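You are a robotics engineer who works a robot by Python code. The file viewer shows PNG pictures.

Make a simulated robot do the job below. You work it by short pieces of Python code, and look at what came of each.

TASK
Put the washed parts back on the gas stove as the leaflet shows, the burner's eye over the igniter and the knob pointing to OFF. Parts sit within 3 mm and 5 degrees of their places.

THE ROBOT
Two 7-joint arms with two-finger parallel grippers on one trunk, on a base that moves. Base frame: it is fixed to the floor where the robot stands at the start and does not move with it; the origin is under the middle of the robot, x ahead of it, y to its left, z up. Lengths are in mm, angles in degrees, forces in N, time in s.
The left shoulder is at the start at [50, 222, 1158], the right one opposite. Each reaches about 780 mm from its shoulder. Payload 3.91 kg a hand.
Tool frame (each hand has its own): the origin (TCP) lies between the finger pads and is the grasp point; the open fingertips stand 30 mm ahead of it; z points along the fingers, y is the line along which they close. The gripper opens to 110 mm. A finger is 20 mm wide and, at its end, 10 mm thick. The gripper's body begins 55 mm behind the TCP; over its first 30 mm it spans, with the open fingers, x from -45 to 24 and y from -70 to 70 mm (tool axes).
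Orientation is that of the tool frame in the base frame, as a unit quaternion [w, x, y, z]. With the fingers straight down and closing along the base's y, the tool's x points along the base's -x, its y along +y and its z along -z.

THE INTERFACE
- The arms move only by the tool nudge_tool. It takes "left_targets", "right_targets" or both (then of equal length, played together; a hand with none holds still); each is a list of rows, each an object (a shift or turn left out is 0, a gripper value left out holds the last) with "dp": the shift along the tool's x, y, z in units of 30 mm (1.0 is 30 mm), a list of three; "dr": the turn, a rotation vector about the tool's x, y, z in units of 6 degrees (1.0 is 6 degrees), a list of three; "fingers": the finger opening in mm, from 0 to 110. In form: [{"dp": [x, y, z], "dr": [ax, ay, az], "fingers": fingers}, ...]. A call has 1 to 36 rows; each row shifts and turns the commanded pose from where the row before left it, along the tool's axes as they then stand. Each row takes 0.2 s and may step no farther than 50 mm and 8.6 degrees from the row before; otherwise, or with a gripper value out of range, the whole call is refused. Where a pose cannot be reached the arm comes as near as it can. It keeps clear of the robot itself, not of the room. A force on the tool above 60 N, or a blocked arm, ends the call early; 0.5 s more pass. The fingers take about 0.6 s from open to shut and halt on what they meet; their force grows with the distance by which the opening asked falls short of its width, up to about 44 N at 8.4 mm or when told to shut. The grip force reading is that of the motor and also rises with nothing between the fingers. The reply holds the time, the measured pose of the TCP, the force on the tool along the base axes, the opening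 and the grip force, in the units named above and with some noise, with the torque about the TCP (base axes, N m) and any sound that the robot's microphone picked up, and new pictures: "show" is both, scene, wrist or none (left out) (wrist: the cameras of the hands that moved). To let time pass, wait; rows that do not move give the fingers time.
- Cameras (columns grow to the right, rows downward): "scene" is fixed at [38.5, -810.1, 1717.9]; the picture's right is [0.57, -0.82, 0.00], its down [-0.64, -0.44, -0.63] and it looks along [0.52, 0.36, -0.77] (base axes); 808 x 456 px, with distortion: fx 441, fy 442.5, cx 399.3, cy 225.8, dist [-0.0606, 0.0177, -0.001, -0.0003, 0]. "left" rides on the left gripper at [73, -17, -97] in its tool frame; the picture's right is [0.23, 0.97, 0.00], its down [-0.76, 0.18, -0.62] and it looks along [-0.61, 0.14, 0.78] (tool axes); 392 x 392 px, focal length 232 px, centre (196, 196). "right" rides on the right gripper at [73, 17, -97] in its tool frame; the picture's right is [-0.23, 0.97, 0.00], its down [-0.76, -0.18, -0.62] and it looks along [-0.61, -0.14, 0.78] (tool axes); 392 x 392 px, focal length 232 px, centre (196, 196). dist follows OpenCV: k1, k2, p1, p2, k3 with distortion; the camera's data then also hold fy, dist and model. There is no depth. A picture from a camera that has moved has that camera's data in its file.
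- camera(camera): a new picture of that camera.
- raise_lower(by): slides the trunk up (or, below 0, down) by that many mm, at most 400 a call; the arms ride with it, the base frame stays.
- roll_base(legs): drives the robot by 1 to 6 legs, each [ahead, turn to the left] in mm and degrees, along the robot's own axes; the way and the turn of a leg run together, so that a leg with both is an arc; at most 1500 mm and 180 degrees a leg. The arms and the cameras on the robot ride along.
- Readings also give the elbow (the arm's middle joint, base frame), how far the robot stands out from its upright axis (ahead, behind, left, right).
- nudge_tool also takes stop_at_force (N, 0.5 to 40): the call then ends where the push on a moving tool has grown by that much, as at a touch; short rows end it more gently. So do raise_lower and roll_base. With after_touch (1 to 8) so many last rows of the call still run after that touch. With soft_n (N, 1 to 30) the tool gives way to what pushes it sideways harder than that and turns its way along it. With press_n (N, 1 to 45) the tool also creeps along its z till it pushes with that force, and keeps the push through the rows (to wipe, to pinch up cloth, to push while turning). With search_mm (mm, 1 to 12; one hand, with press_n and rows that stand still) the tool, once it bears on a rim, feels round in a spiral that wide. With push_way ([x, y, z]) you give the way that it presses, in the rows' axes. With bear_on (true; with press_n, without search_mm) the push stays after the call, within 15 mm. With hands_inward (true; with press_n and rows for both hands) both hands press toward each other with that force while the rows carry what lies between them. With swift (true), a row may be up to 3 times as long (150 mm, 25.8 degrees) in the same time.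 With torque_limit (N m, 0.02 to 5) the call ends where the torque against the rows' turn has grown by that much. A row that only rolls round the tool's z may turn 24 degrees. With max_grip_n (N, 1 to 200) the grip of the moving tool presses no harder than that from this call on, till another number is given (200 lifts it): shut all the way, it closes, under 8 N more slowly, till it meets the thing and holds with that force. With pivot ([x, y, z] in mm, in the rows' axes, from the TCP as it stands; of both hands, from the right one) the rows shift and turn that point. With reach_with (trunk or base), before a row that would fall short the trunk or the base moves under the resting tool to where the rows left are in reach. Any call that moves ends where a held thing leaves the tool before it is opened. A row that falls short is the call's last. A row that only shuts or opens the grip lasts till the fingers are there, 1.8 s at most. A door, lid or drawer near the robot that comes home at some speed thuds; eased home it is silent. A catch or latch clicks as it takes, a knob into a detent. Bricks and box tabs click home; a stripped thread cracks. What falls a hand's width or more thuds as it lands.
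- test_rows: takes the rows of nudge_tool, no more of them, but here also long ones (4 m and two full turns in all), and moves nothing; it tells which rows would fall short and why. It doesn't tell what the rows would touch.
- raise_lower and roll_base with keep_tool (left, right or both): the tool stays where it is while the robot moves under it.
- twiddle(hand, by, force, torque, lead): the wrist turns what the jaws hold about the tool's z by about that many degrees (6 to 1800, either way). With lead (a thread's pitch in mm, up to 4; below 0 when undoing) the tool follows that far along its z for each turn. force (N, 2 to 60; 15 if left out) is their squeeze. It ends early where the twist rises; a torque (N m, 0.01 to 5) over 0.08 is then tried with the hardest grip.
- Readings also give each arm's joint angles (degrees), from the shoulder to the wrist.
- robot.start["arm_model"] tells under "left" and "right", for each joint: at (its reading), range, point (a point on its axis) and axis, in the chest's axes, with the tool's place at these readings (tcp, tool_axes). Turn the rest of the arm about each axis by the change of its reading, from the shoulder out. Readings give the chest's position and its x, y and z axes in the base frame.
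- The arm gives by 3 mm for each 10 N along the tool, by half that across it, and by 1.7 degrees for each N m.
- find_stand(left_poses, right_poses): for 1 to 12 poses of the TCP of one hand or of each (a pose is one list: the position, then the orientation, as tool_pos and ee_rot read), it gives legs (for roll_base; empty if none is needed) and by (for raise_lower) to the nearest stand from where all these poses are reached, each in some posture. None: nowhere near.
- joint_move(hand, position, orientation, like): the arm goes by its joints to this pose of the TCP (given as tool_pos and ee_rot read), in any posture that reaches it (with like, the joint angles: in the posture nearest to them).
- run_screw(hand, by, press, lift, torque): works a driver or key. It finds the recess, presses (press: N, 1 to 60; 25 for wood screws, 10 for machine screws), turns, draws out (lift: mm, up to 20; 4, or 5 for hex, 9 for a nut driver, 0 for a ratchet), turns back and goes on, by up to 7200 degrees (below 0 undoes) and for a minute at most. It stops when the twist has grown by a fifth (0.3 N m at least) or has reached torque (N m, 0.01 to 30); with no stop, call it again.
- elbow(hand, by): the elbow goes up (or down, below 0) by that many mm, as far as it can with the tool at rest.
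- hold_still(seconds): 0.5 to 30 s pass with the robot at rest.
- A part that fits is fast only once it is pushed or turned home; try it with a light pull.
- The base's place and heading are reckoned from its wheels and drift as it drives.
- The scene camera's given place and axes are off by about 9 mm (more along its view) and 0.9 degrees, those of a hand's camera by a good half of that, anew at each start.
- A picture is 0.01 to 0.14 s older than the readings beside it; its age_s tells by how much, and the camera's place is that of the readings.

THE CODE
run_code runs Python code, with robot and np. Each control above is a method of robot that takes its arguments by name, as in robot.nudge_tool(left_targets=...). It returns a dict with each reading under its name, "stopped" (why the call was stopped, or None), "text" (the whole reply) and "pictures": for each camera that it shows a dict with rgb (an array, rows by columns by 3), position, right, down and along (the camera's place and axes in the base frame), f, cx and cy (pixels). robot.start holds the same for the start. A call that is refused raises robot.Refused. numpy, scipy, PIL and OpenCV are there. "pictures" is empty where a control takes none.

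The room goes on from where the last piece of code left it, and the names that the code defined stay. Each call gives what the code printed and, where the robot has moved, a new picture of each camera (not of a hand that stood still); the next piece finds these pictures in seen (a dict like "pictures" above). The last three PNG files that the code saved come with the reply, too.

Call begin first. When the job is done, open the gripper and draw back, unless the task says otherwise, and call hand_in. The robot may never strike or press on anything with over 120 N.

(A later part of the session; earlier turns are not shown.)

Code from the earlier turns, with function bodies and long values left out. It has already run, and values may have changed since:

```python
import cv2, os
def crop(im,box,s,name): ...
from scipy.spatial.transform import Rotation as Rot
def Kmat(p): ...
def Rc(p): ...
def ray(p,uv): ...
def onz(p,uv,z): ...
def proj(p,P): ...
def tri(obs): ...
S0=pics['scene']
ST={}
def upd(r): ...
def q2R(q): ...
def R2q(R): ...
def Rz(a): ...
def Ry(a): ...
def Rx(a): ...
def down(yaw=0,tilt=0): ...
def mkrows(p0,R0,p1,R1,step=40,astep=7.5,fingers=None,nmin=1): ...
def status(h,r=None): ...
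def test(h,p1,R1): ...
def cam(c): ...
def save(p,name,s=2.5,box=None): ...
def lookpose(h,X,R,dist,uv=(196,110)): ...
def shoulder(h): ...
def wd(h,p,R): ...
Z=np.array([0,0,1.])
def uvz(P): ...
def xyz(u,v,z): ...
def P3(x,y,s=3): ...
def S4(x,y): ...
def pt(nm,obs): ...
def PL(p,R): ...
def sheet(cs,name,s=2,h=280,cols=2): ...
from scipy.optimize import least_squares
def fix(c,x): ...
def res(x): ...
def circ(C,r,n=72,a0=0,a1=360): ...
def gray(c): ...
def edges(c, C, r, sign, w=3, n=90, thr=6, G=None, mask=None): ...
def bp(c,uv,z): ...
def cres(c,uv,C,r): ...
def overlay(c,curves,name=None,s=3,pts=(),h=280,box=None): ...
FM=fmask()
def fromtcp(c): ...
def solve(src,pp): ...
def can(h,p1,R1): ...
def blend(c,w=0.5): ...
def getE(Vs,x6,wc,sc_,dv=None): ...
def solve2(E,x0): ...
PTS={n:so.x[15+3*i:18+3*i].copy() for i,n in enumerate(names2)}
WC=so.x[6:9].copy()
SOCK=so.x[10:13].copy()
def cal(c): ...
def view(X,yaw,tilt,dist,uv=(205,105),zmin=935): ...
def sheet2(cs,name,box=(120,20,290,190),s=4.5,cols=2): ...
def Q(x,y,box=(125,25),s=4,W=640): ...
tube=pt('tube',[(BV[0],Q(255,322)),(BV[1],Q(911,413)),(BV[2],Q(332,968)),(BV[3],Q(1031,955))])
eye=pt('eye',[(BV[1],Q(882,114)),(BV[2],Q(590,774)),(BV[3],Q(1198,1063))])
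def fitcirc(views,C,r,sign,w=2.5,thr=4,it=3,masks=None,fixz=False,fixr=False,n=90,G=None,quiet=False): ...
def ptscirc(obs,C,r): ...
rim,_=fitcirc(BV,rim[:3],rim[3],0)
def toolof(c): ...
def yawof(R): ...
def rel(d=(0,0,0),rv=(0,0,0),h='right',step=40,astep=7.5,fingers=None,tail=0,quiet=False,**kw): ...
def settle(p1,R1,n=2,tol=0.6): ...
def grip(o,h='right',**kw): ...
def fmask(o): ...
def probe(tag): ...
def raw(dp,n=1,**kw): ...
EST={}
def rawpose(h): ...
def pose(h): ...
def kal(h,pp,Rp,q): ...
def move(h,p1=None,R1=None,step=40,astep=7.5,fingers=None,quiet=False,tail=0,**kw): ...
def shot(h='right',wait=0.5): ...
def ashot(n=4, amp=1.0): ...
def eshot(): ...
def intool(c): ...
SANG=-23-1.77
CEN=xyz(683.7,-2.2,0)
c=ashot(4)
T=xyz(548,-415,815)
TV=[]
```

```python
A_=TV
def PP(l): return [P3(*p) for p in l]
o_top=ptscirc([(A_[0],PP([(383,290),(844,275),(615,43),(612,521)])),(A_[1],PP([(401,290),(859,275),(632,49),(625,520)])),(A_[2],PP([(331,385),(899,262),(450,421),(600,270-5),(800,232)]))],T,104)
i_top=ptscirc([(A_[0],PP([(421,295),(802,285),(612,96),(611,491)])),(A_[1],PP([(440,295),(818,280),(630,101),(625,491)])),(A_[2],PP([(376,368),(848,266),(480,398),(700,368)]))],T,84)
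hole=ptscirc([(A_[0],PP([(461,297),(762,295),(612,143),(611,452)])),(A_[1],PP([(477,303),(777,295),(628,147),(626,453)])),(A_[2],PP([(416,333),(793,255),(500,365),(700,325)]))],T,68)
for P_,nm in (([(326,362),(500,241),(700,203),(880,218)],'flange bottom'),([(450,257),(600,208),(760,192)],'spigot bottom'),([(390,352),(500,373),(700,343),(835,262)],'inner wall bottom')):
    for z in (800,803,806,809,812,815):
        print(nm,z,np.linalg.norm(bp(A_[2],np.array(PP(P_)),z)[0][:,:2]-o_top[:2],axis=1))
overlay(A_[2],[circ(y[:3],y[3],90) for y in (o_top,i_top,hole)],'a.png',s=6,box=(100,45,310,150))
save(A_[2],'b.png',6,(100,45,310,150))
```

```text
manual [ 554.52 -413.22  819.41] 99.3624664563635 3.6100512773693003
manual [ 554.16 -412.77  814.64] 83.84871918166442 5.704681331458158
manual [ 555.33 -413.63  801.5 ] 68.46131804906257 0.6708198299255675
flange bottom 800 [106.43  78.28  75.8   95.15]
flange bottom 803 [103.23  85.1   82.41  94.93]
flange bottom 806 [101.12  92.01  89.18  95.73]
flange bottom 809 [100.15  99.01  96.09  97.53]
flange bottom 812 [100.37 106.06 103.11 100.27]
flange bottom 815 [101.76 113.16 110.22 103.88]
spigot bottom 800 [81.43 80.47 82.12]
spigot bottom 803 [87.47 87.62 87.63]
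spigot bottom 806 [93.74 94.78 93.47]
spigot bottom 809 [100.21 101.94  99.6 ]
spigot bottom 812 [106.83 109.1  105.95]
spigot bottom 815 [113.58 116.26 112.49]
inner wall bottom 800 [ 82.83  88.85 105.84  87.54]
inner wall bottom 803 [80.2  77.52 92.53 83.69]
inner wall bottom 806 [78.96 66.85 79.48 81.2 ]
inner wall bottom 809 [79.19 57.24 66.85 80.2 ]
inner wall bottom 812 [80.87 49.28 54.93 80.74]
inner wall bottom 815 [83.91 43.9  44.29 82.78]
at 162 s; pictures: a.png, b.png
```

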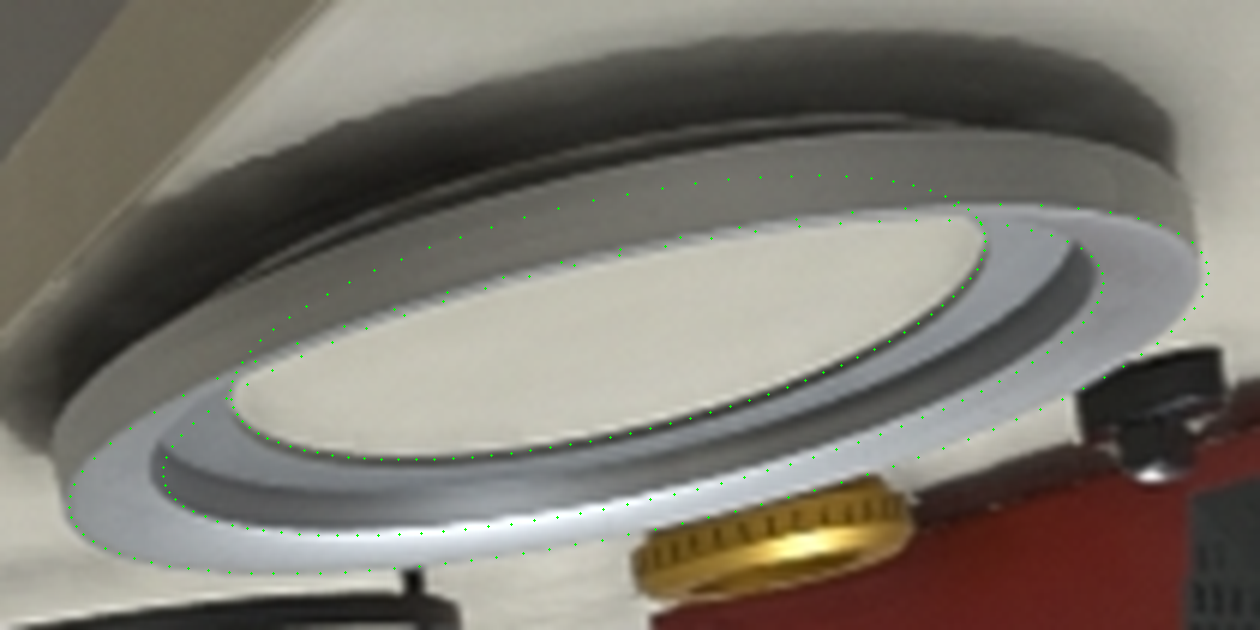

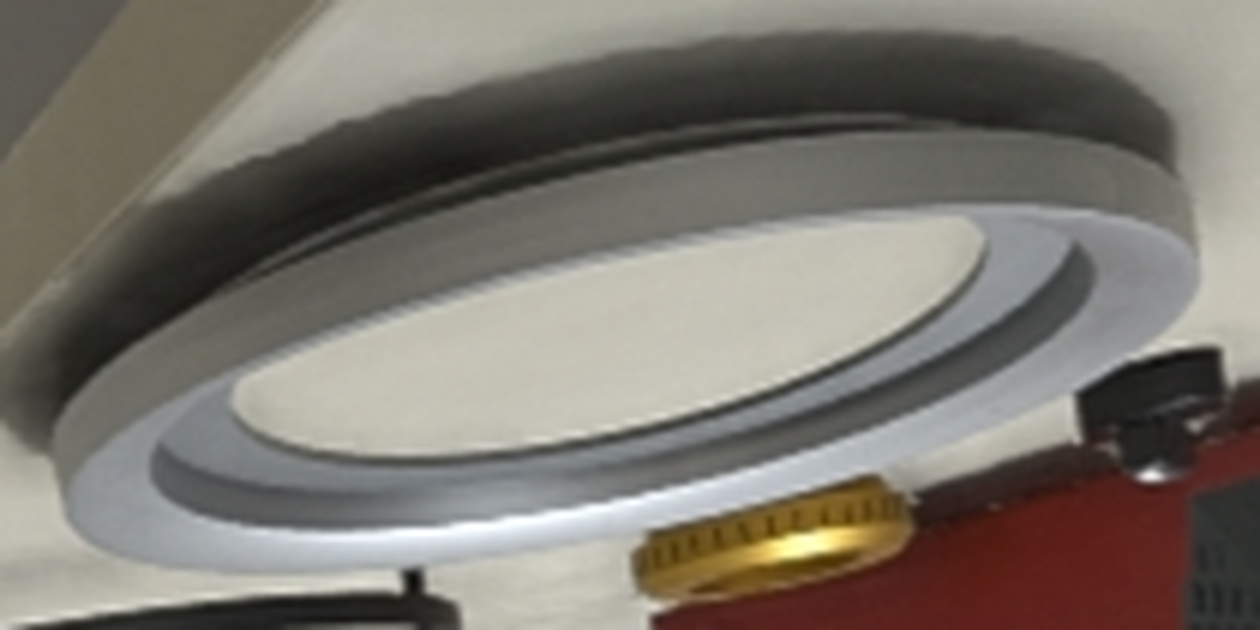

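```python
def B6(l): return [((x+.5)/6-.5+100,(y+.5)/6-.5+45) for x,y in l]
o_top=ptscirc([(A_[0],PP([(383,290),(844,275),(615,43),(612,521)])),(A_[1],PP([(401,290),(859,275),(632,49),(625,520)])),(A_[2],B6([(64,505),(1199,270),(280,573),(600,540),(500,277),(800,221),(1020,205),(200,390)]))],T,104)
i_top=ptscirc([(A_[0],PP([(421,295),(802,285),(612,96),(611,491)])),(A_[1],PP([(440,295),(818,280),(630,101),(625,491)])),(A_[2],B6([(151,470),(1097,280),(350,528),(600,499),(900,411)]))],T,84)
i_bot=ptscirc([(A_[2],B6([(200,473),(350,492),(600,466),(900,370),(1050,277)]))],T,84)
o2,_=fitcirc(A_,o_top[:3],o_top[3],0,w=1.5,masks=FM);i2,_=fitcirc(A_,i_top[:3],i_top[3],1,w=1.5);h2,_=fitcirc(A_,hole[:3],hole[3],0,w=1.5)
cc=(o2[:2]+i2[:2]+h2[:2])/3
def zfor(c,uv,cc,r):
    return [float(least_squares(lambda z:np.linalg.norm(bp(c,np.array([q]),z[0])[0][0][:2]-cc)-r,[810.]).x[0].round(1)) for q in uv]
print('inner bottom',zfor(A_[2],B6([(350,492),(600,466),(900,370)]),cc,i2[3]))
print('inner top',zfor(A_[2],B6([(350,528),(600,499),(900,411)]),cc,i2[3]))
print('outer top far',zfor(A_[2],B6([(280,573),(600,540)]),cc,o2[3]))
print('outer top near',zfor(A_[2],B6([(500,277),(800,221),(1020,205)]),cc,o2[3]))
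print('outer bottom near',zfor(A_[2],B6([(500,192),(800,134),(1020,134)]),cc,o2[3]))
print('spigot',zfor(A_[2],B6([(500,170),(800,114)]),cc,86.5))
print('hole top/bottom',zfor(A_[2],B6([(400,463),(700,416)]),cc,h2[3]),zfor(A_[2],B6([(400,456),(700,409)]),cc,h2[3]))
```

```text
manual [ 554.92 -413.45  819.41] 99.16708110122438 1.095178464698606
manual [ 555.86 -413.52  811.93] 84.5676485470957 1.2902764778524256
manual [ 380.51 -587.22  872.23] 6.364875010931073 1.0959824660473503
circle [ 554.97 -413.69  819.36] r 99.28 n [90, 76, 72] med res 0.20
circle [ 555.29 -414.08  812.93] r 84.61 n [90, 90, 63] med res 0.18
circle [ 555.46 -413.77  800.5 ] r 68.36 n [69, 71, 59] med res 0.21
inner bottom [804.3, 804.2, 803.2]
inner top [812.5, 812.0, 811.6]
outer top far [819.1, 819.4]
outer top near [819.3, 819.6, 819.2]
outer bottom near [810.1, 809.9, 810.6]
spigot [802.4, 801.9]
hole top/bottom [802.4, 801.8] [800.8, 800.3]
at 162 s; pictures: none, as the robot has not moved
```

```python
TRC=np.r_[cc,0]
p,R=pose('right')
move('right',p+Z*70,R)
Rt=down(65.2)
g=TRC+Rt@np.array([0,92,0])
if can('right',g+Z*1000,down(30)):
    move('right',g+Z*1000,down(30))
    if can('right',g+Z*900,Rt):
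        move('right',g+Z*900,Rt,fingers=26)
        print(can('right',g+Z*833,Rt),ST['right_joint angles'],ST['right_elbow'])
        c=ashot(4); m=fmask(26)
        o3,E3=fitcirc([c],[cc[0],cc[1],819.4],99.3,0,w=3,masks=m,fixz=True,fixr=True);i3,_=fitcirc([c],[cc[0],cc[1],812.3],84.6,1,w=3,masks=m,fixz=True,fixr=True);h3,_=fitcirc([c],[cc[0],cc[1],802],68.4,0,w=3,masks=m,fixz=True,fixr=True)
        overlay(c,[circ(y[:3],y[3],90) for y in (o3,i3,h3)],'a.png')
```

```text
>> right hand out of reach, approached as far as the arm can: row 2 (row 2: joint 3, 6 at its end (1 is at the shoulder); short by 6.0 mm and 0.0 degrees)
right p [ 211.1 -659.5  950.7] yaw 24.9 z [0.768, 0.354, -0.534] F [0.2, 0.0, 0.6] T [0.04, -0.02, -0.02] open 109.7 grip 0.0 stopped None
right hand would fall short: row 4, 5, 6, 7, 8 (row 4: joint 3, 6 at its end (1 is at the shoulder); short by 17.0 mm and 7.0 degrees; another posture of the arm reaches the last pose; with reach_with the robot looks for a place from which the rows are in reach)
at 162 s; pictures: scene, right
```

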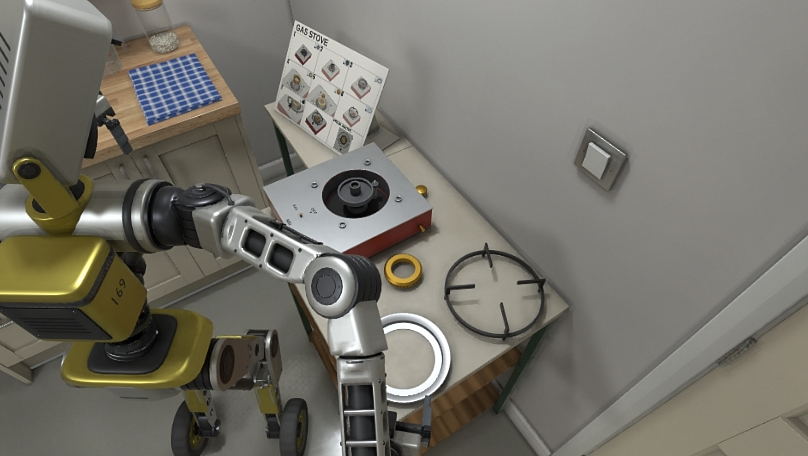

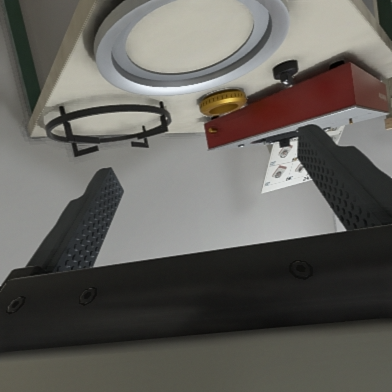

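```python
EST.pop('right',None);p,R=pose('right');print(ST['right_joint angles'],ST['right_elbow'])
for pp,RR in ((p,down(25,0)),(p+[0,0,20],down(0,0)),(xyz(420,-560,960),down(10,0)),(xyz(400,-500,960),down(-20,0)),([324,-615,1037],down(40,0)),([322,-579,1038],down(-40,0))):
    print(pp,can('right',pp,RR))
```

```text
[70.9, 121.1, 146.5, 66.9, 74.0, 115.4, 12.1] [253.0, -560.3, 1193.4]
[ 211.1 -659.5  950.7] True
[ 211.1 -659.5  970.7] True
[ 167.8  -679.59  960.  ] True
[ 172.84 -616.54  960.  ] True
right hand would fall short: row 3, 4, 5, 6, 7, 8 (row 3: joint 3, 6 at its end (1 is at the shoulder); short by 20.0 mm and 7.0 degrees; another posture of the arm reaches the last pose; with reach_with the robot looks for a place from which the rows are in reach)
[324, -615, 1037] False
right hand would fall short: row 3, 4, 5, 6, 7, 8, 9, 10, 11 (row 3: joint 3, 6 at its end (1 is at the shoulder); short by 13.0 mm and 6.0 degrees; another posture of the arm reaches the last pose; with reach_with the robot looks for a place from which the rows are in reach)
[322, -579, 1038] False
at 162 s; pictures: scene
```

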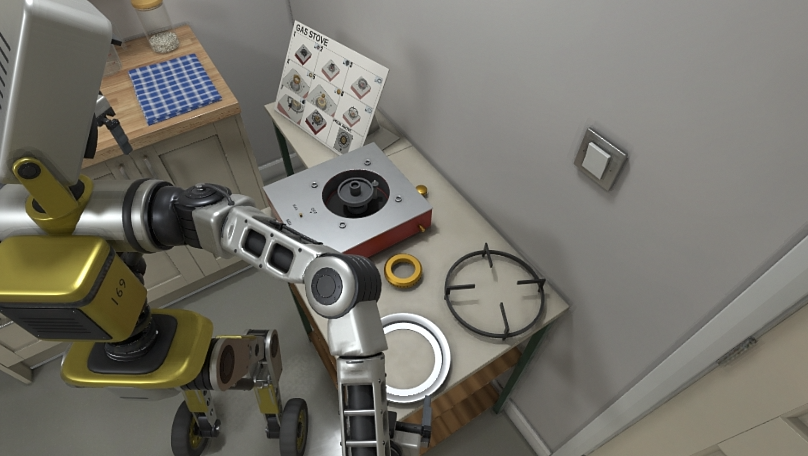

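```python
move('right',p,down(25,0)); print(ST['right_joint angles'],ST['right_elbow'])
if can('right',g+Z*900,Rt):
    move('right',g+Z*900,Rt,fingers=26)
    print(can('right',g+Z*833,Rt),ST['right_joint angles'],ST['right_elbow'])
    c=ashot(4); m=fmask(26)
    o3,E3=fitcirc([c],[cc[0],cc[1],819.4],99.3,0,w=3,masks=m,fixz=True,fixr=True);i3,_=fitcirc([c],[cc[0],cc[1],812.3],84.6,1,w=3,masks=m,fixz=True,fixr=True);h3,_=fitcirc([c],[cc[0],cc[1],802],68.4,0,w=3,masks=m,fixz=True,fixr=True)
    overlay(c,[circ(y[:3],y[3],90) for y in (o3,i3,h3)],'a.png')
```

```text
right p [ 213.09 -659.58  951.61] yaw 25.2 z [-0.004, -0.003, -1.0] F [0.9, -0.3, 0.2] T [-0.01, 0.01, -0.02] open 109.7 grip 0.1 stopped None
[58.1, 76.5, 118.4, 102.2, 96.4, 93.9, 7.4] [443.3, -487.3, 1124.0]
right p [ 265.31 -560.05  899.25] yaw 65.2 z [-0.001, 0.001, -1.0] F [0.3, -0.8, -0.8] T [0.01, 0.01, -0.02] open 25.8 grip 0.0 stopped None
True [64.0, 54.6, 118.6, 125.3, 105.9, 92.9, -35.7] [507.1, -402.4, 1079.0]
circle [ 553.92 -412.99  819.4 ] r 99.30 n [33] med res 0.09
circle [ 554.34 -412.51  812.3 ] r 84.60 n [52] med res 0.16
circle [ 554.88 -412.97  802.  ] r 68.40 n [68] med res 0.18
at 168 s; pictures: scene, right, a.png
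```

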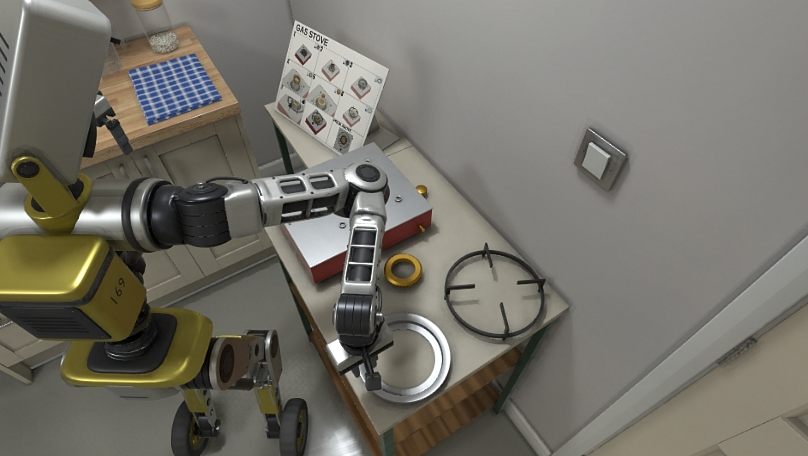

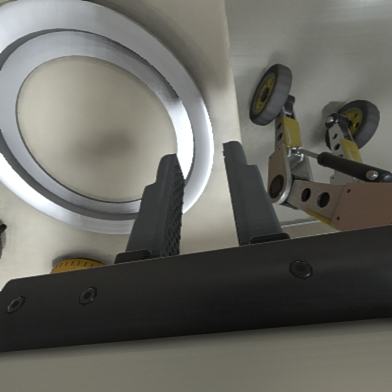

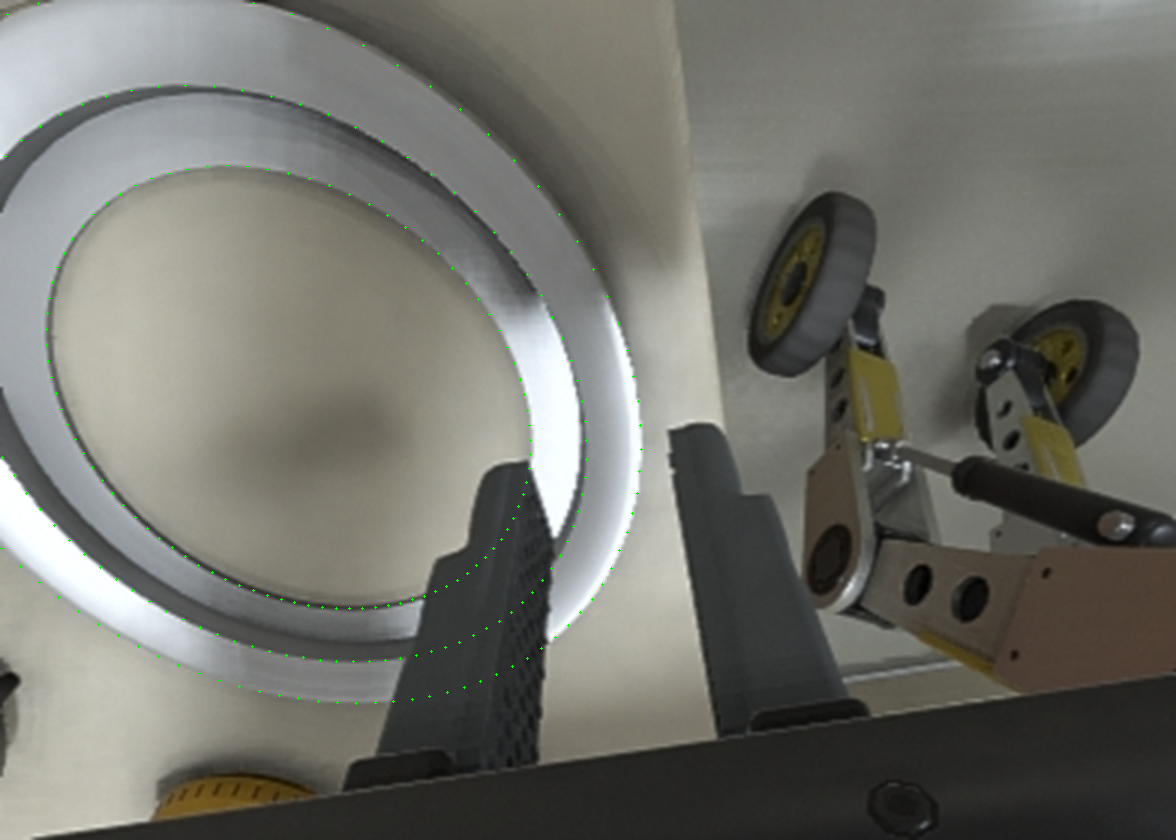

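```python
TRC=xyz(554.4,-412.8,0); g=TRC+Rt@np.array([0,91.7,0])
move('right',g+Z*856,Rt,step=15,stop_at_force=4)
c=eshot(); i3,_=fitcirc([c],TRC+Z*812.3,84.6,1,w=3,masks=m,fixz=True,fixr=True);o3,E3=fitcirc([c],TRC+Z*819.4,99.3,0,w=3,masks=m,fixz=True,fixr=True)
print(ST['right_elbow'])
r=move('right',g+Z*828,Rt,step=1.5,stop_at_force=3)
r=upd(robot.hold_still(seconds=0.6)); print(r['right_tool_pos'],r['right_mean force'],r['right_ft_torque'],r['right_elbow'])
c=cal(shot()); overlay(c,[circ(y[:3],y[3],90) for y in (o3,i3,h3)],'a.png')
```

```text
right p [ 265.73 -558.2   856.11] yaw 65.2 z [0.0, 0.001, -1.0] F [0.4, -0.8, 0.0] T [0.0, -0.02, 0.06] open 25.8 grip 0.1 stopped None
circle [ 554.87 -413.16  812.3 ] r 84.60 n [39] med res 0.13
circle [ 554.45 -413.5   819.4 ] r 99.30 n [21] med res 0.07
[505.1, -399.4, 1075.5]
right p [ 265.7 -558.   831.7] yaw 65.2 z [-0.001, 0.002, -1.0] F [0.0, -0.2, 0.8] T [-0.03, 0.0, 0.04] open 25.8 grip 0.0 stopped stopped in row 18 (right hand): the force on the tool changed by as much as was asked; the commanded pose now lies on the row's line, as far along as the tool got
[265.8, -558.0, 831.7] [0.0, 0.2, 0.23] [0.01, 0.0, -0.01] [505.6, -400.0, 1076.3]
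at 176 s; pictures: scene, right, a.png
```

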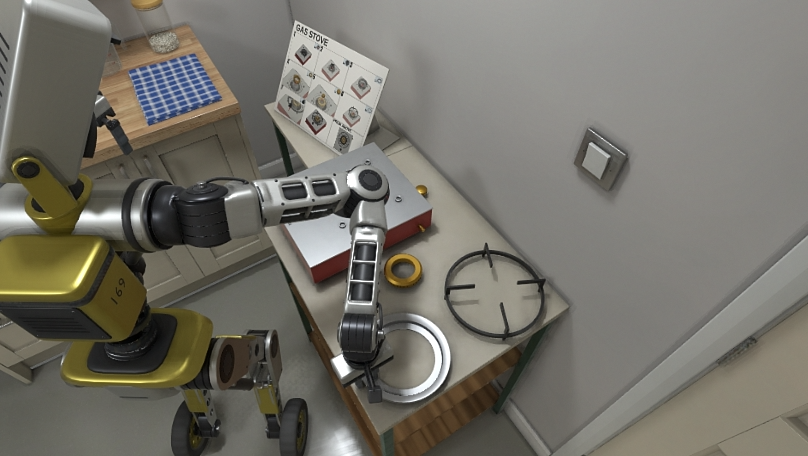

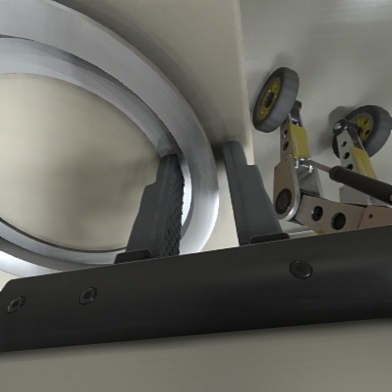

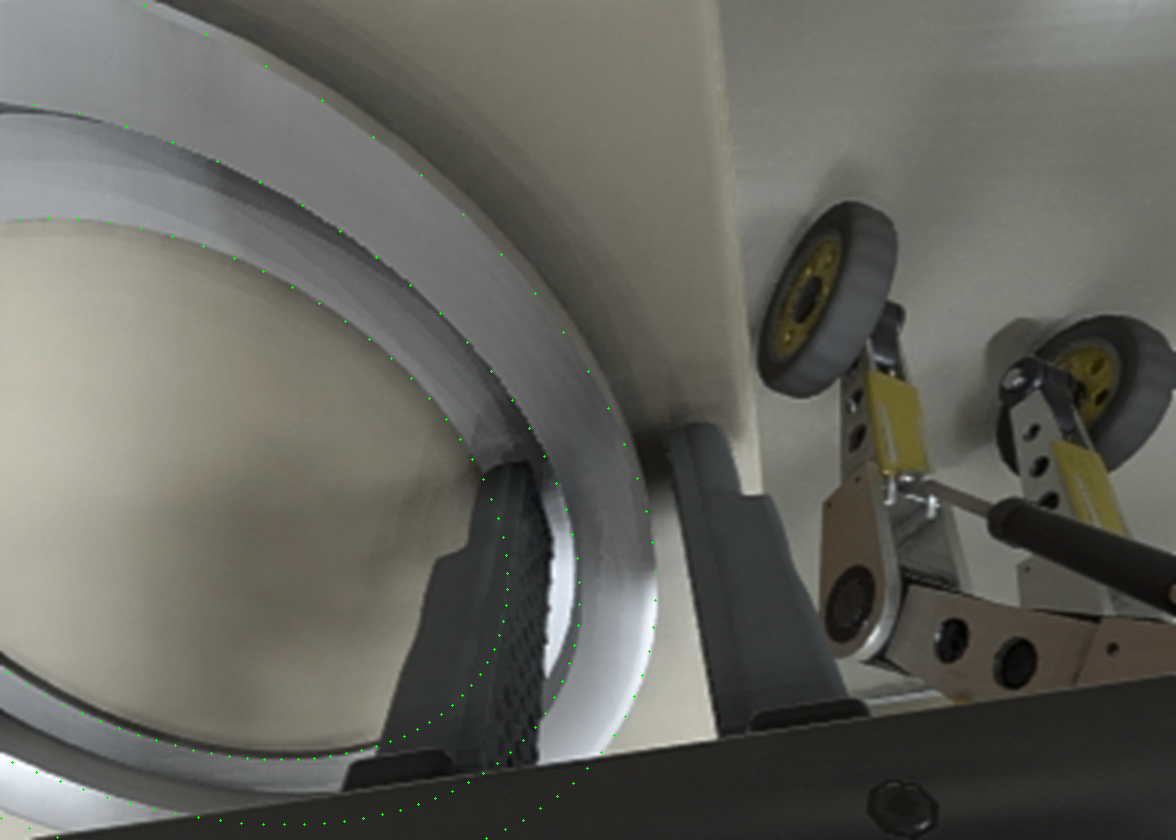

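```python
raw([0,0,3.0]); EST.pop('right',None)
cpre=shot(); Spre=cam('scene')
grip(18); grip(0)
cg=shot(); print(ST['right_tool_pos'])
r=upd(robot.hold_still(seconds=0.6)); print(r['right_tool_pos'],r['right_mean force'],r['right_ft_torque'])
rel([0,0,22],step=3)
r=upd(robot.hold_still(seconds=1)); print(r['right_tool_pos'],r['right_mean force'],r['right_ft_torque'])
cl=shot(); sheet([cg,cl],'a.png',3,cols=1)
```

```text
right p [ 267.1 -557.2  836.2] yaw 65.2 z [0.001, 0.003, -1.0] F [0.9, -1.0, -0.4] T [0.03, 0.0, -0.03] open 18.0 grip 0.7 stopped None
right p [ 267.  -557.2  836.4] yaw 65.1 z [0.004, 0.0, -1.0] F [-0.7, -0.3, 0.4] T [-0.07, -0.15, -0.07] open 16.1 grip 43.8 stopped None
[267.0, -557.2, 836.4]
[267.0, -557.2, 836.4] [0.06, -0.06, 0.52] [-0.08, -0.13, -0.05]
right p [ 266.93 -557.86  857.74] yaw 65.2 z [-0.0, 0.003, -1.0] F [0.5, -0.4, -1.5] T [0.09, 0.07, 0.02] open 16.1 grip 43.8 stopped None
[266.9, -558.1, 857.3] [0.09, -0.14, -0.98] [0.06, 0.06, 0.01]
at 184 s; pictures: scene, right, a.png
```

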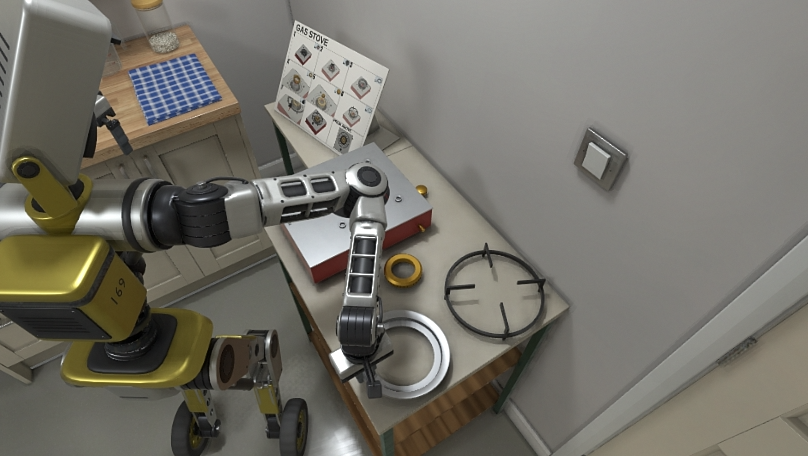

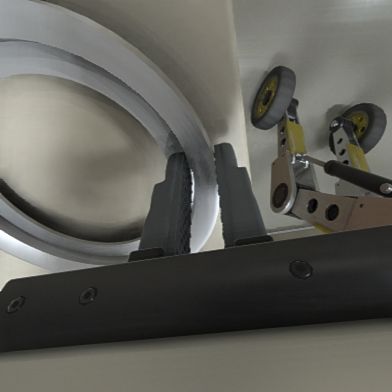

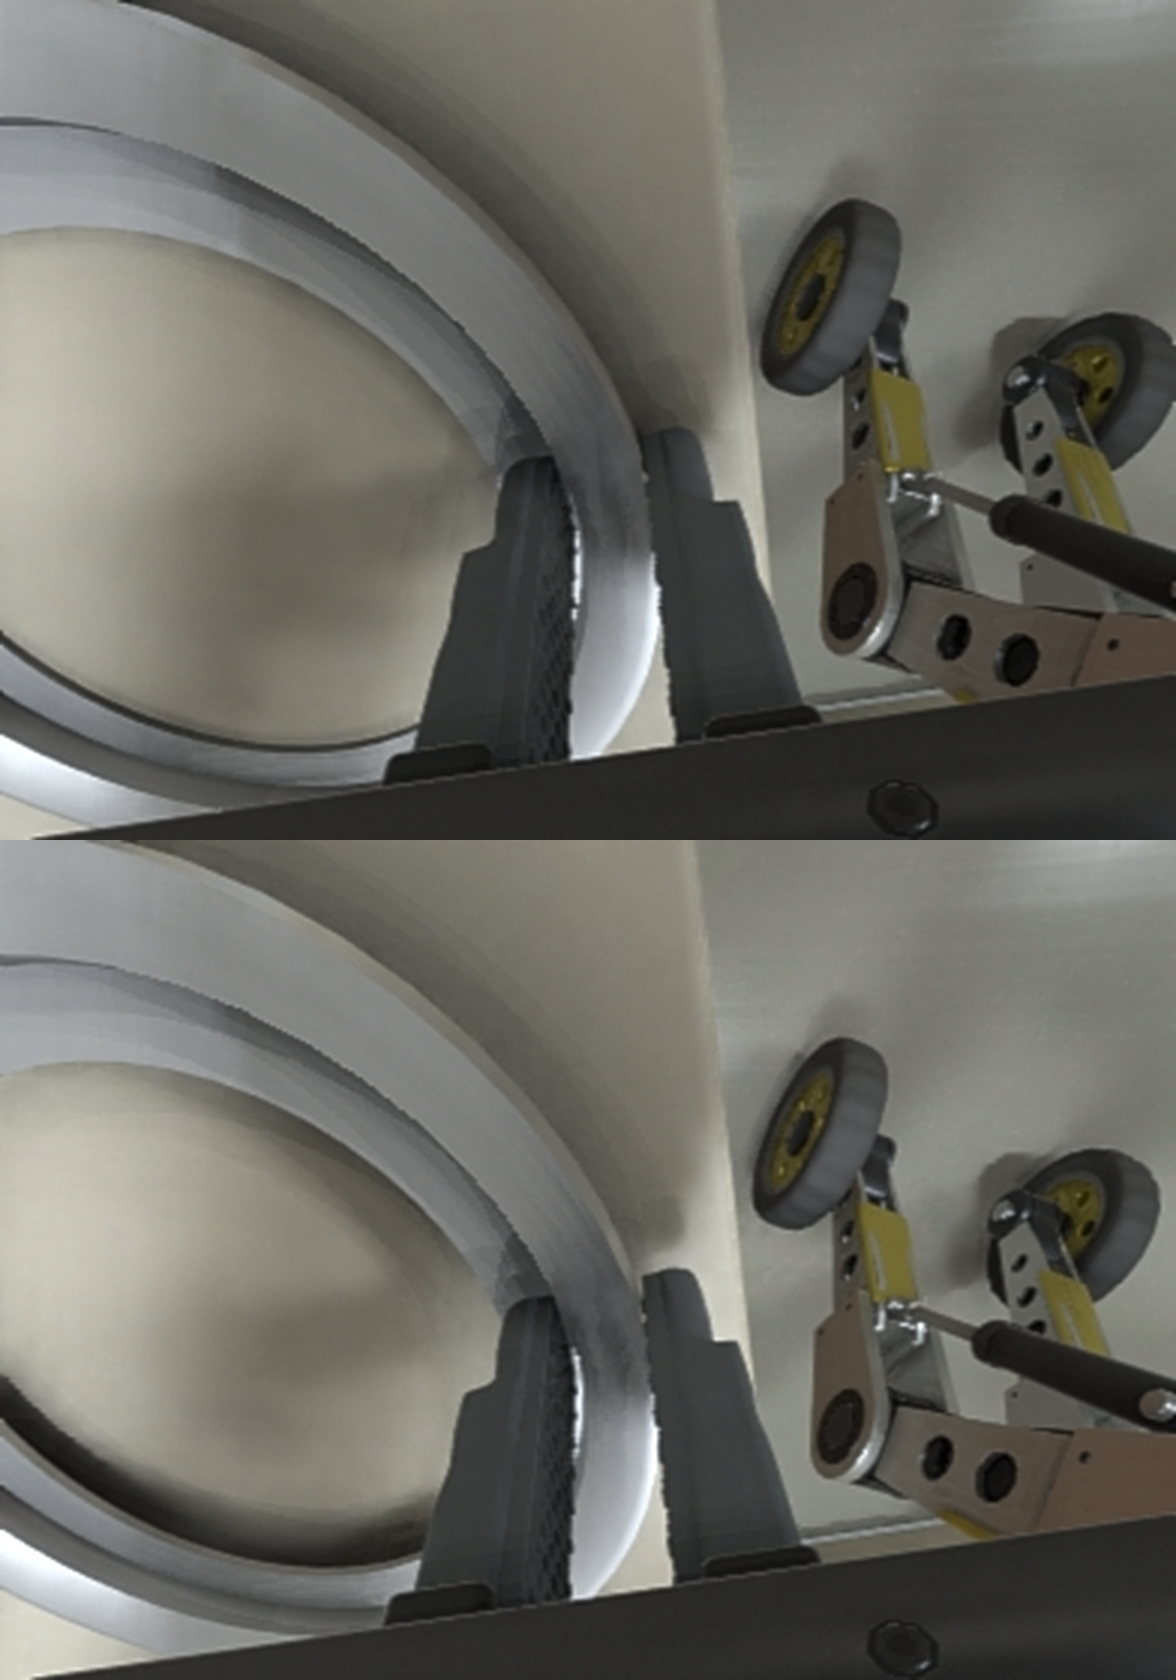

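```python
def inobj(c,t,R):
    d=dict(c); d['position']=R.T@(np.array(c['position'])-t); d['right'],d['down'],d['along']=(R.T@Rc(c)).T; return d
def cres2(c,uv,C,r):
    # picture distance to the projected circle
    a=proj(c,circ(C,r,360)); out=[]
    for q in uv:
        i=np.argmin(((a-q)**2).sum(1)); t=a[(i+1)%360]-a[i-1]; t/=np.linalg.norm(t)+1e-9; d=q-a[i]; out.append(d[0]*t[1]-d[1]*t[0])
    return np.array(out)
def fitpose(views,masks,model,t0,R0,ws=(6,3,2,2),thr=4,prior=None,n=120):
    t=np.array(t0,float);R=R0.copy()
    for w in ws:
        Es=[[edges(inobj(c,t,R),[0,0,z],r,sg,w=w,thr=thr,n=n,mask=mk) for r,z,sg in model] for c,mk in zip(views,masks)]
        def rs(y):
            t2=t+y[:3];R2=R@Rot.from_rotvec([y[3],y[4],0],degrees=True).as_matrix()
            o=[cres2(inobj(c,t2,R2),e,[0,0,z],r) for c,ee in zip(views,Es) for e,(r,z,sg) in zip(ee,model) if len(e)]
            if prior: o.append(prior(t2,R2))
            return np.concatenate(o)
        o=least_squares(rs,np.zeros(5),loss='cauchy',f_scale=0.5,diff_step=None,x_scale=1.0);y=o.x
        t=t+y[:3];R=R@Rot.from_rotvec([y[3],y[4],0],degrees=True).as_matrix()
    print('t',t,'axis',np.degrees(R[:2,2]),'n',[[len(e) for e in ee] for ee in Es],'med %.2f'%np.median(np.abs(o.fun)))
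    return t,R,Es
TRAY=[(99.3,17.9,0),(84.6,10.8,0),(68.4,1.0,0)]
FLIP=np.diag([1.,-1,-1])
m=fmask(16)
t0=np.array([0,-91.7,33.5]);
tA,RA,_=fitpose([intool(cpre)],[fmask(26)],TRAY,t0,FLIP)
tB,RB,_=fitpose([intool(cg)],[m],TRAY,tA,RA)
tC,RC_,Es=fitpose([intool(cl)],[m],TRAY,tB+[0,0,4],Rx(-2.5)@RB)
overlay(inobj(intool(cl),tC,RC_),[circ([0,0,z],r,120) for r,z,_ in TRAY],'a.png',pts=Es[0])
```

```text
t [  0.64 -91.9   34.01] axis [-0.1  -0.04] n [[27, 38, 49]] med 0.20
t [ -1.7  -91.12  34.71] axis [-0.02 -0.36] n [[17, 29, 52]] med 0.15
t [ -1.09 -90.1   39.66] axis [-2.26 -3.17] n [[23, 27, 47]] med 0.36
at 184 s; pictures: a.png
```

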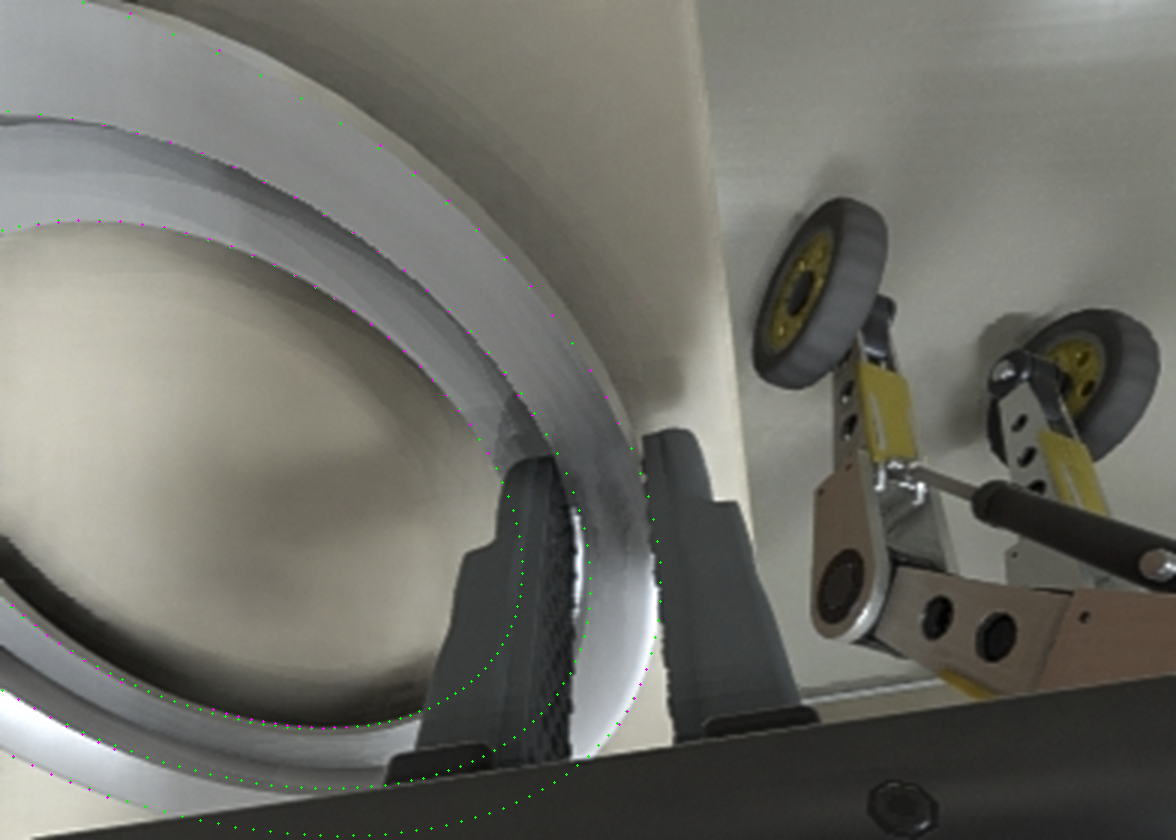

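```python
SPT=[(PTS['FL'],S4(138,218)),(PTS['BL'],S4(349,127)),(PTS['BR'],S4(474,273)),(PTS['FR'],S4(250,379)),(PTS['cBL'],S4(374,48)),(PTS['cBR'],S4(609,312)),(PTS['ign'],S4(379,200)),(SOCK,S4(308,289)),(tube,S4(679,378)),(eye,S4(588,427)),(xyz(554.6,-413.2,803),S4(495,916))]
def sfix(c,x):
    d=fix(c,x); d['cx']=c['cx']; return d
o=least_squares(lambda x:np.r_[np.concatenate([proj(fix(S0,x),P)[0]-uv for P,uv in SPT])/0.5,x[:3]/25,x[3:]/2],np.zeros(6));SX=o.x;print(SX,o.fun[:-6]*.5)
CIR=[(WC,87.64,1),(SOCK,26.9,-1),(xyz(554.6,-413.2,819.4),99.3,-1),(xyz(554.6,-413.2,803),68.4,1),(rim[:3],41.3,1)]
for it in range(2):
    Es=[edges(fix(S0,SX),C,r,sg,w=1.75,thr=8,n=80) for C,r,sg in CIR]
    o=least_squares(lambda x:np.r_[np.concatenate([proj(fix(S0,x),P)[0]-uv for P,uv in SPT])/0.5,np.concatenate([cres2(fix(S0,x),e,C,r) for e,(C,r,sg) in zip(Es,CIR) if len(e)])/0.5,x[:3]/25,x[3:]/2],SX,loss='soft_l1');SX=o.x
    print(SX,[len(e) for e in Es],[np.mean(cres2(fix(S0,SX),e,C,r)).round(2) for e,(C,r,sg) in zip(Es,CIR) if len(e)],np.median(abs(o.fun))*.5)
overlay(fix(S0,SX),[circ(C,r) for C,r,_ in CIR],'a.png',s=4,box=(280,130,580,420))
upd(robot.hold_still(seconds=3)); cl2=shot()
tD,RD_,Es=fitpose([intool(cl2)],[m],TRAY,tC,RC_,ws=(3,2))
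```

```text
[-11.26  -5.58  -0.26  -0.48   0.65   1.41] [-0.15  0.15  0.16  0.31 -0.26  0.2  -0.08 -0.02 -0.16 -0.32  0.52 -0.39
 -0.14  0.67 -0.15 -0.49  0.22 -0.02  0.37  0.29 -0.32 -0.33]
[-11.44  15.83   2.28   0.58   0.64   1.32] [80, 80, 75, 76, 52] [np.float64(-0.08), np.float64(-0.18), np.float64(-0.24), np.float64(-0.02), np.float64(-0.18)] 0.18756549631666644
[-12.64  15.35   2.03   0.56   0.7    1.29] [80, 80, 80, 80, 52] [np.float64(-0.07), np.float64(-0.18), np.float64(-0.22), np.float64(-0.01), np.float64(-0.2)] 0.19554362431387265
t [ -1.78 -90.38  40.27] axis [-0.64 -3.64] n [[21, 35, 38]] med 0.28
at 187 s; pictures: scene, a.png
```

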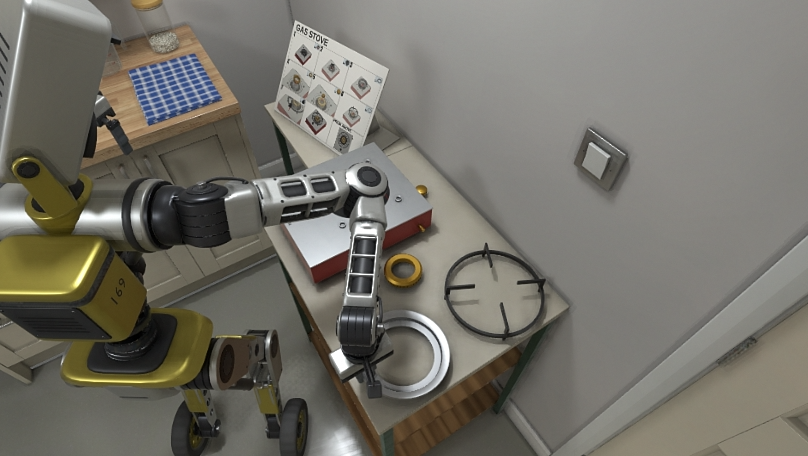

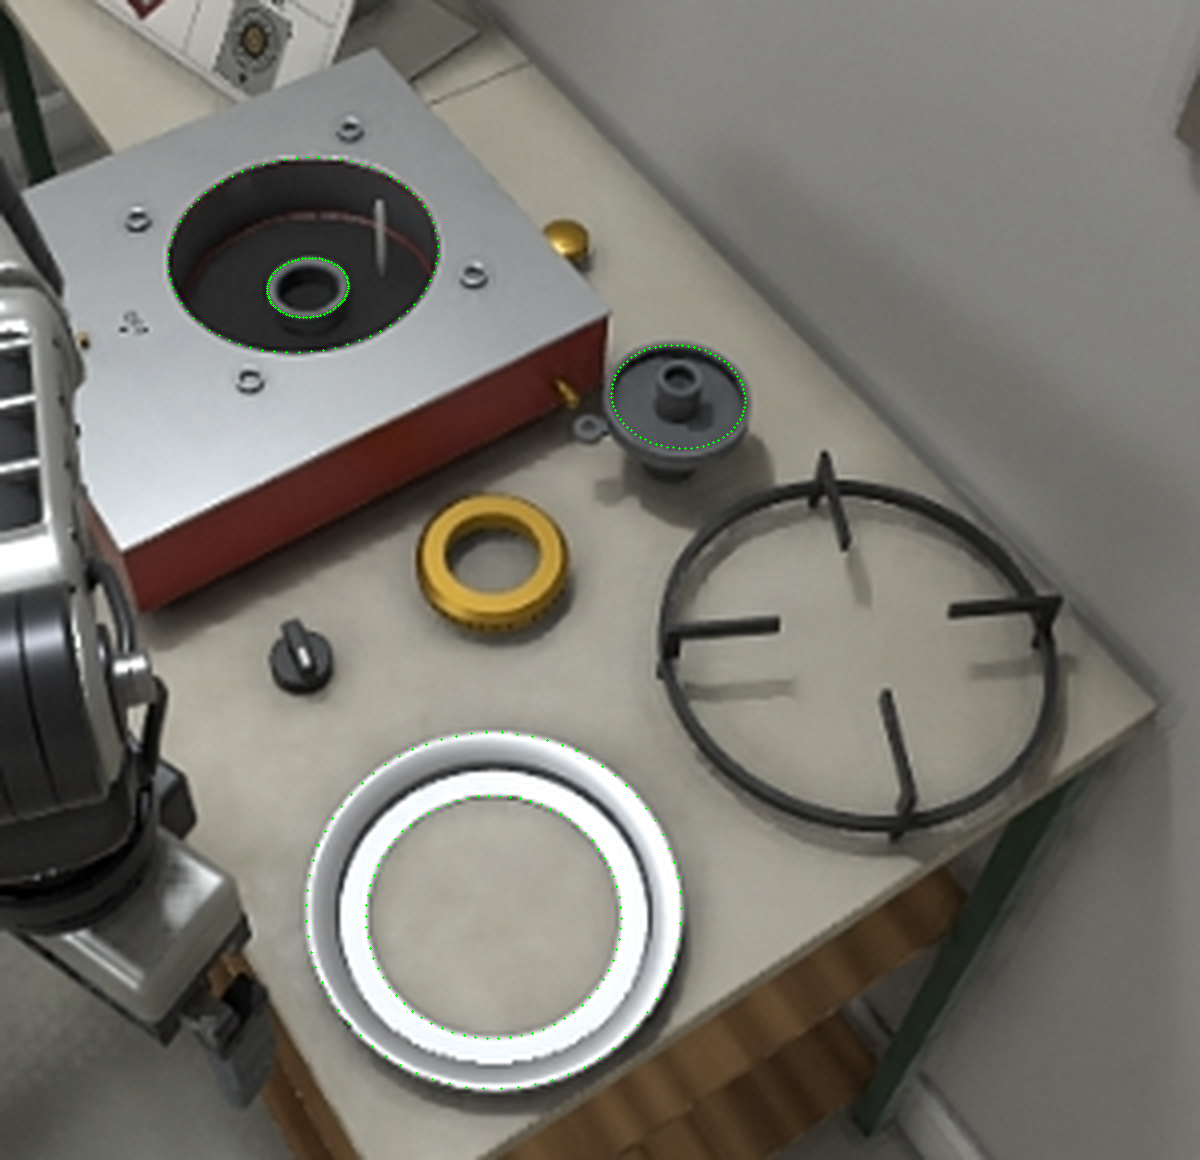

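```python
def flow(a,b,box):
    A=gray(a)[box[1]:box[3],box[0]:box[2]].astype(np.float32);B=gray(b)[box[1]:box[3],box[0]:box[2]].astype(np.float32)
    return cv2.phaseCorrelate(A,B,cv2.createHanningWindow(A.shape[::-1],cv2.CV_32F))[0]
print(flow(cl,cl2,(0,200,90,265)),flow(cl,cl2,(0,10,120,110)))
p,R=pose('right'); move('right',[p[0],p[1],1000],R,step=15)
CEN=xyz(684.1,-2.3,0)
def testpath(wps):
    p0,R0=pose('right');rows=[]
    for p1,R1 in wps: rows+=mkrows(p0,R0,np.array(p1,float),R1,48,8.4);p0,R0=np.array(p1,float),R1
    print(len(rows),robot.test_rows(right_targets=rows)['text'])
for ya in (-24.8,65.2,155.2):
    R=down(ya); g=CEN+R@np.array([0,91,0]); testpath([(g+Z*1000,R),(g+Z*915,R)])
cl3=shot();print(flow(cl,cl3,(0,10,120,110)))
```

```text
(-0.08468542466224704, -0.198676378075902) (0.12191570653085648, -0.06028751027502466)
right p [ 266.77 -558.91  999.66] yaw 65.2 z [-0.002, 0.001, -1.0] F [0.3, 1.0, -1.4] T [0.05, 0.07, -0.01] open 16.0 grip 43.7 stopped None
14 every row is in reach
11 right hand would fall short: row 4, 5, 6, 7, 8, 10 (row 4: joint 4 at its end (1 is at the shoulder); short by 47.0 mm and 0.0 degrees; another posture of the arm reaches the last pose; with reach_with the robot looks for a place from which the rows are in reach)
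13 every row is in reach
(1.0407393140325922, 0.6125922757585514)
at 190 s; pictures: scene, right
```

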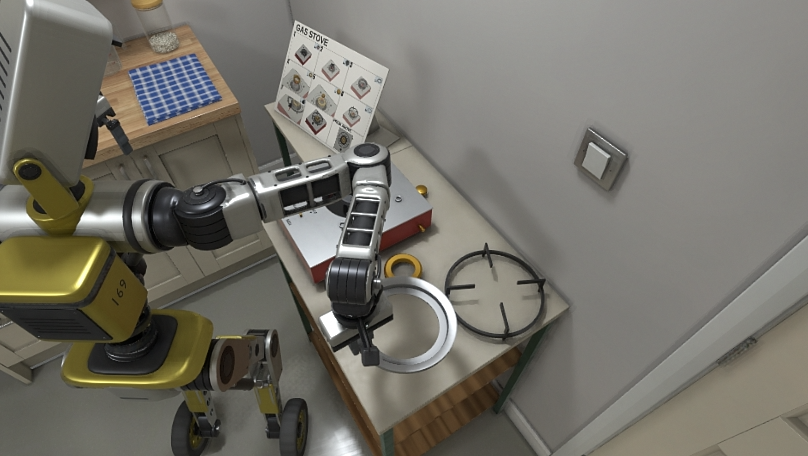

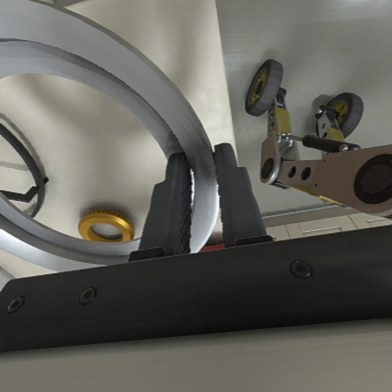

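```python
Rq=down(SANG)
g=CEN+Rq@np.array([1.7,90.5,0])
testpath([(xyz(640,-220,1000),down(20)),(g+Z*1000,Rq),(g+Z*915,Rq)])
move('right',xyz(640,-220,1000),down(20),step=20,astep=4)
move('right',g+Z*1000,Rq,step=20,astep=4)
move('right',g+Z*975,Rq,step=10,stop_at_force=3)
c=ashot(4); S=fix(cam('scene'),SX)
print(ST['right_joint angles'],ST['right_elbow'])
tw,Rw=c['tp']+c['tR']@tD,c['tR']@RD_
tw,Rw,Es=fitpose([c,S],[m,None],TRAY,tw,Rw,ws=(2.5,2,1.5))
tE,RE=c['tR'].T@(tw-c['tp']),c['tR'].T@Rw;print(tE,np.degrees(RE[:2,2]),uvz(tw))
cv=[circ([0,0,z],r,120) for r,z,_ in TRAY]
overlay(inobj(c,tw,Rw),cv,'a.png',pts=Es[0]);overlay(inobj(S,tw,Rw),cv,'b.png',pts=Es[1],s=8,box=(290,110,420,230))
```

```text
15 every row is in reach
right p [ 501.63 -452.6  1000.64] yaw 20.2 z [0.007, 0.001, -1.0] F [-0.3, 0.2, -1.1] T [0.12, 0.0, 0.0] open 16.0 grip 43.5 stopped None
right p [ 666.32 -186.69  998.69] yaw -24.7 z [-0.004, -0.001, -1.0] F [-0.9, 0.0, -1.4] T [0.1, -0.05, 0.0] open 16.0 grip 44.4 stopped None
right p [ 665.69 -187.21  974.95] yaw -24.9 z [-0.003, 0.002, -1.0] F [0.2, 0.3, -1.7] T [0.11, -0.05, -0.01] open 16.0 grip 43.9 stopped None
[80.9, -23.5, 77.5, 96.1, 97.5, 99.9, 167.0] [430.8, -26.3, 1120.9]
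t [ 628.17 -270.02  933.71] axis [-1.46 -4.48] n [[20, 29, 56], [100, 94, 119]] med 0.26
[ -1.61 -90.21  40.96] [-0.21 -4.61] [683.74  -3.11 933.71]
at 201 s; pictures: scene, right, a.png, b.png
```

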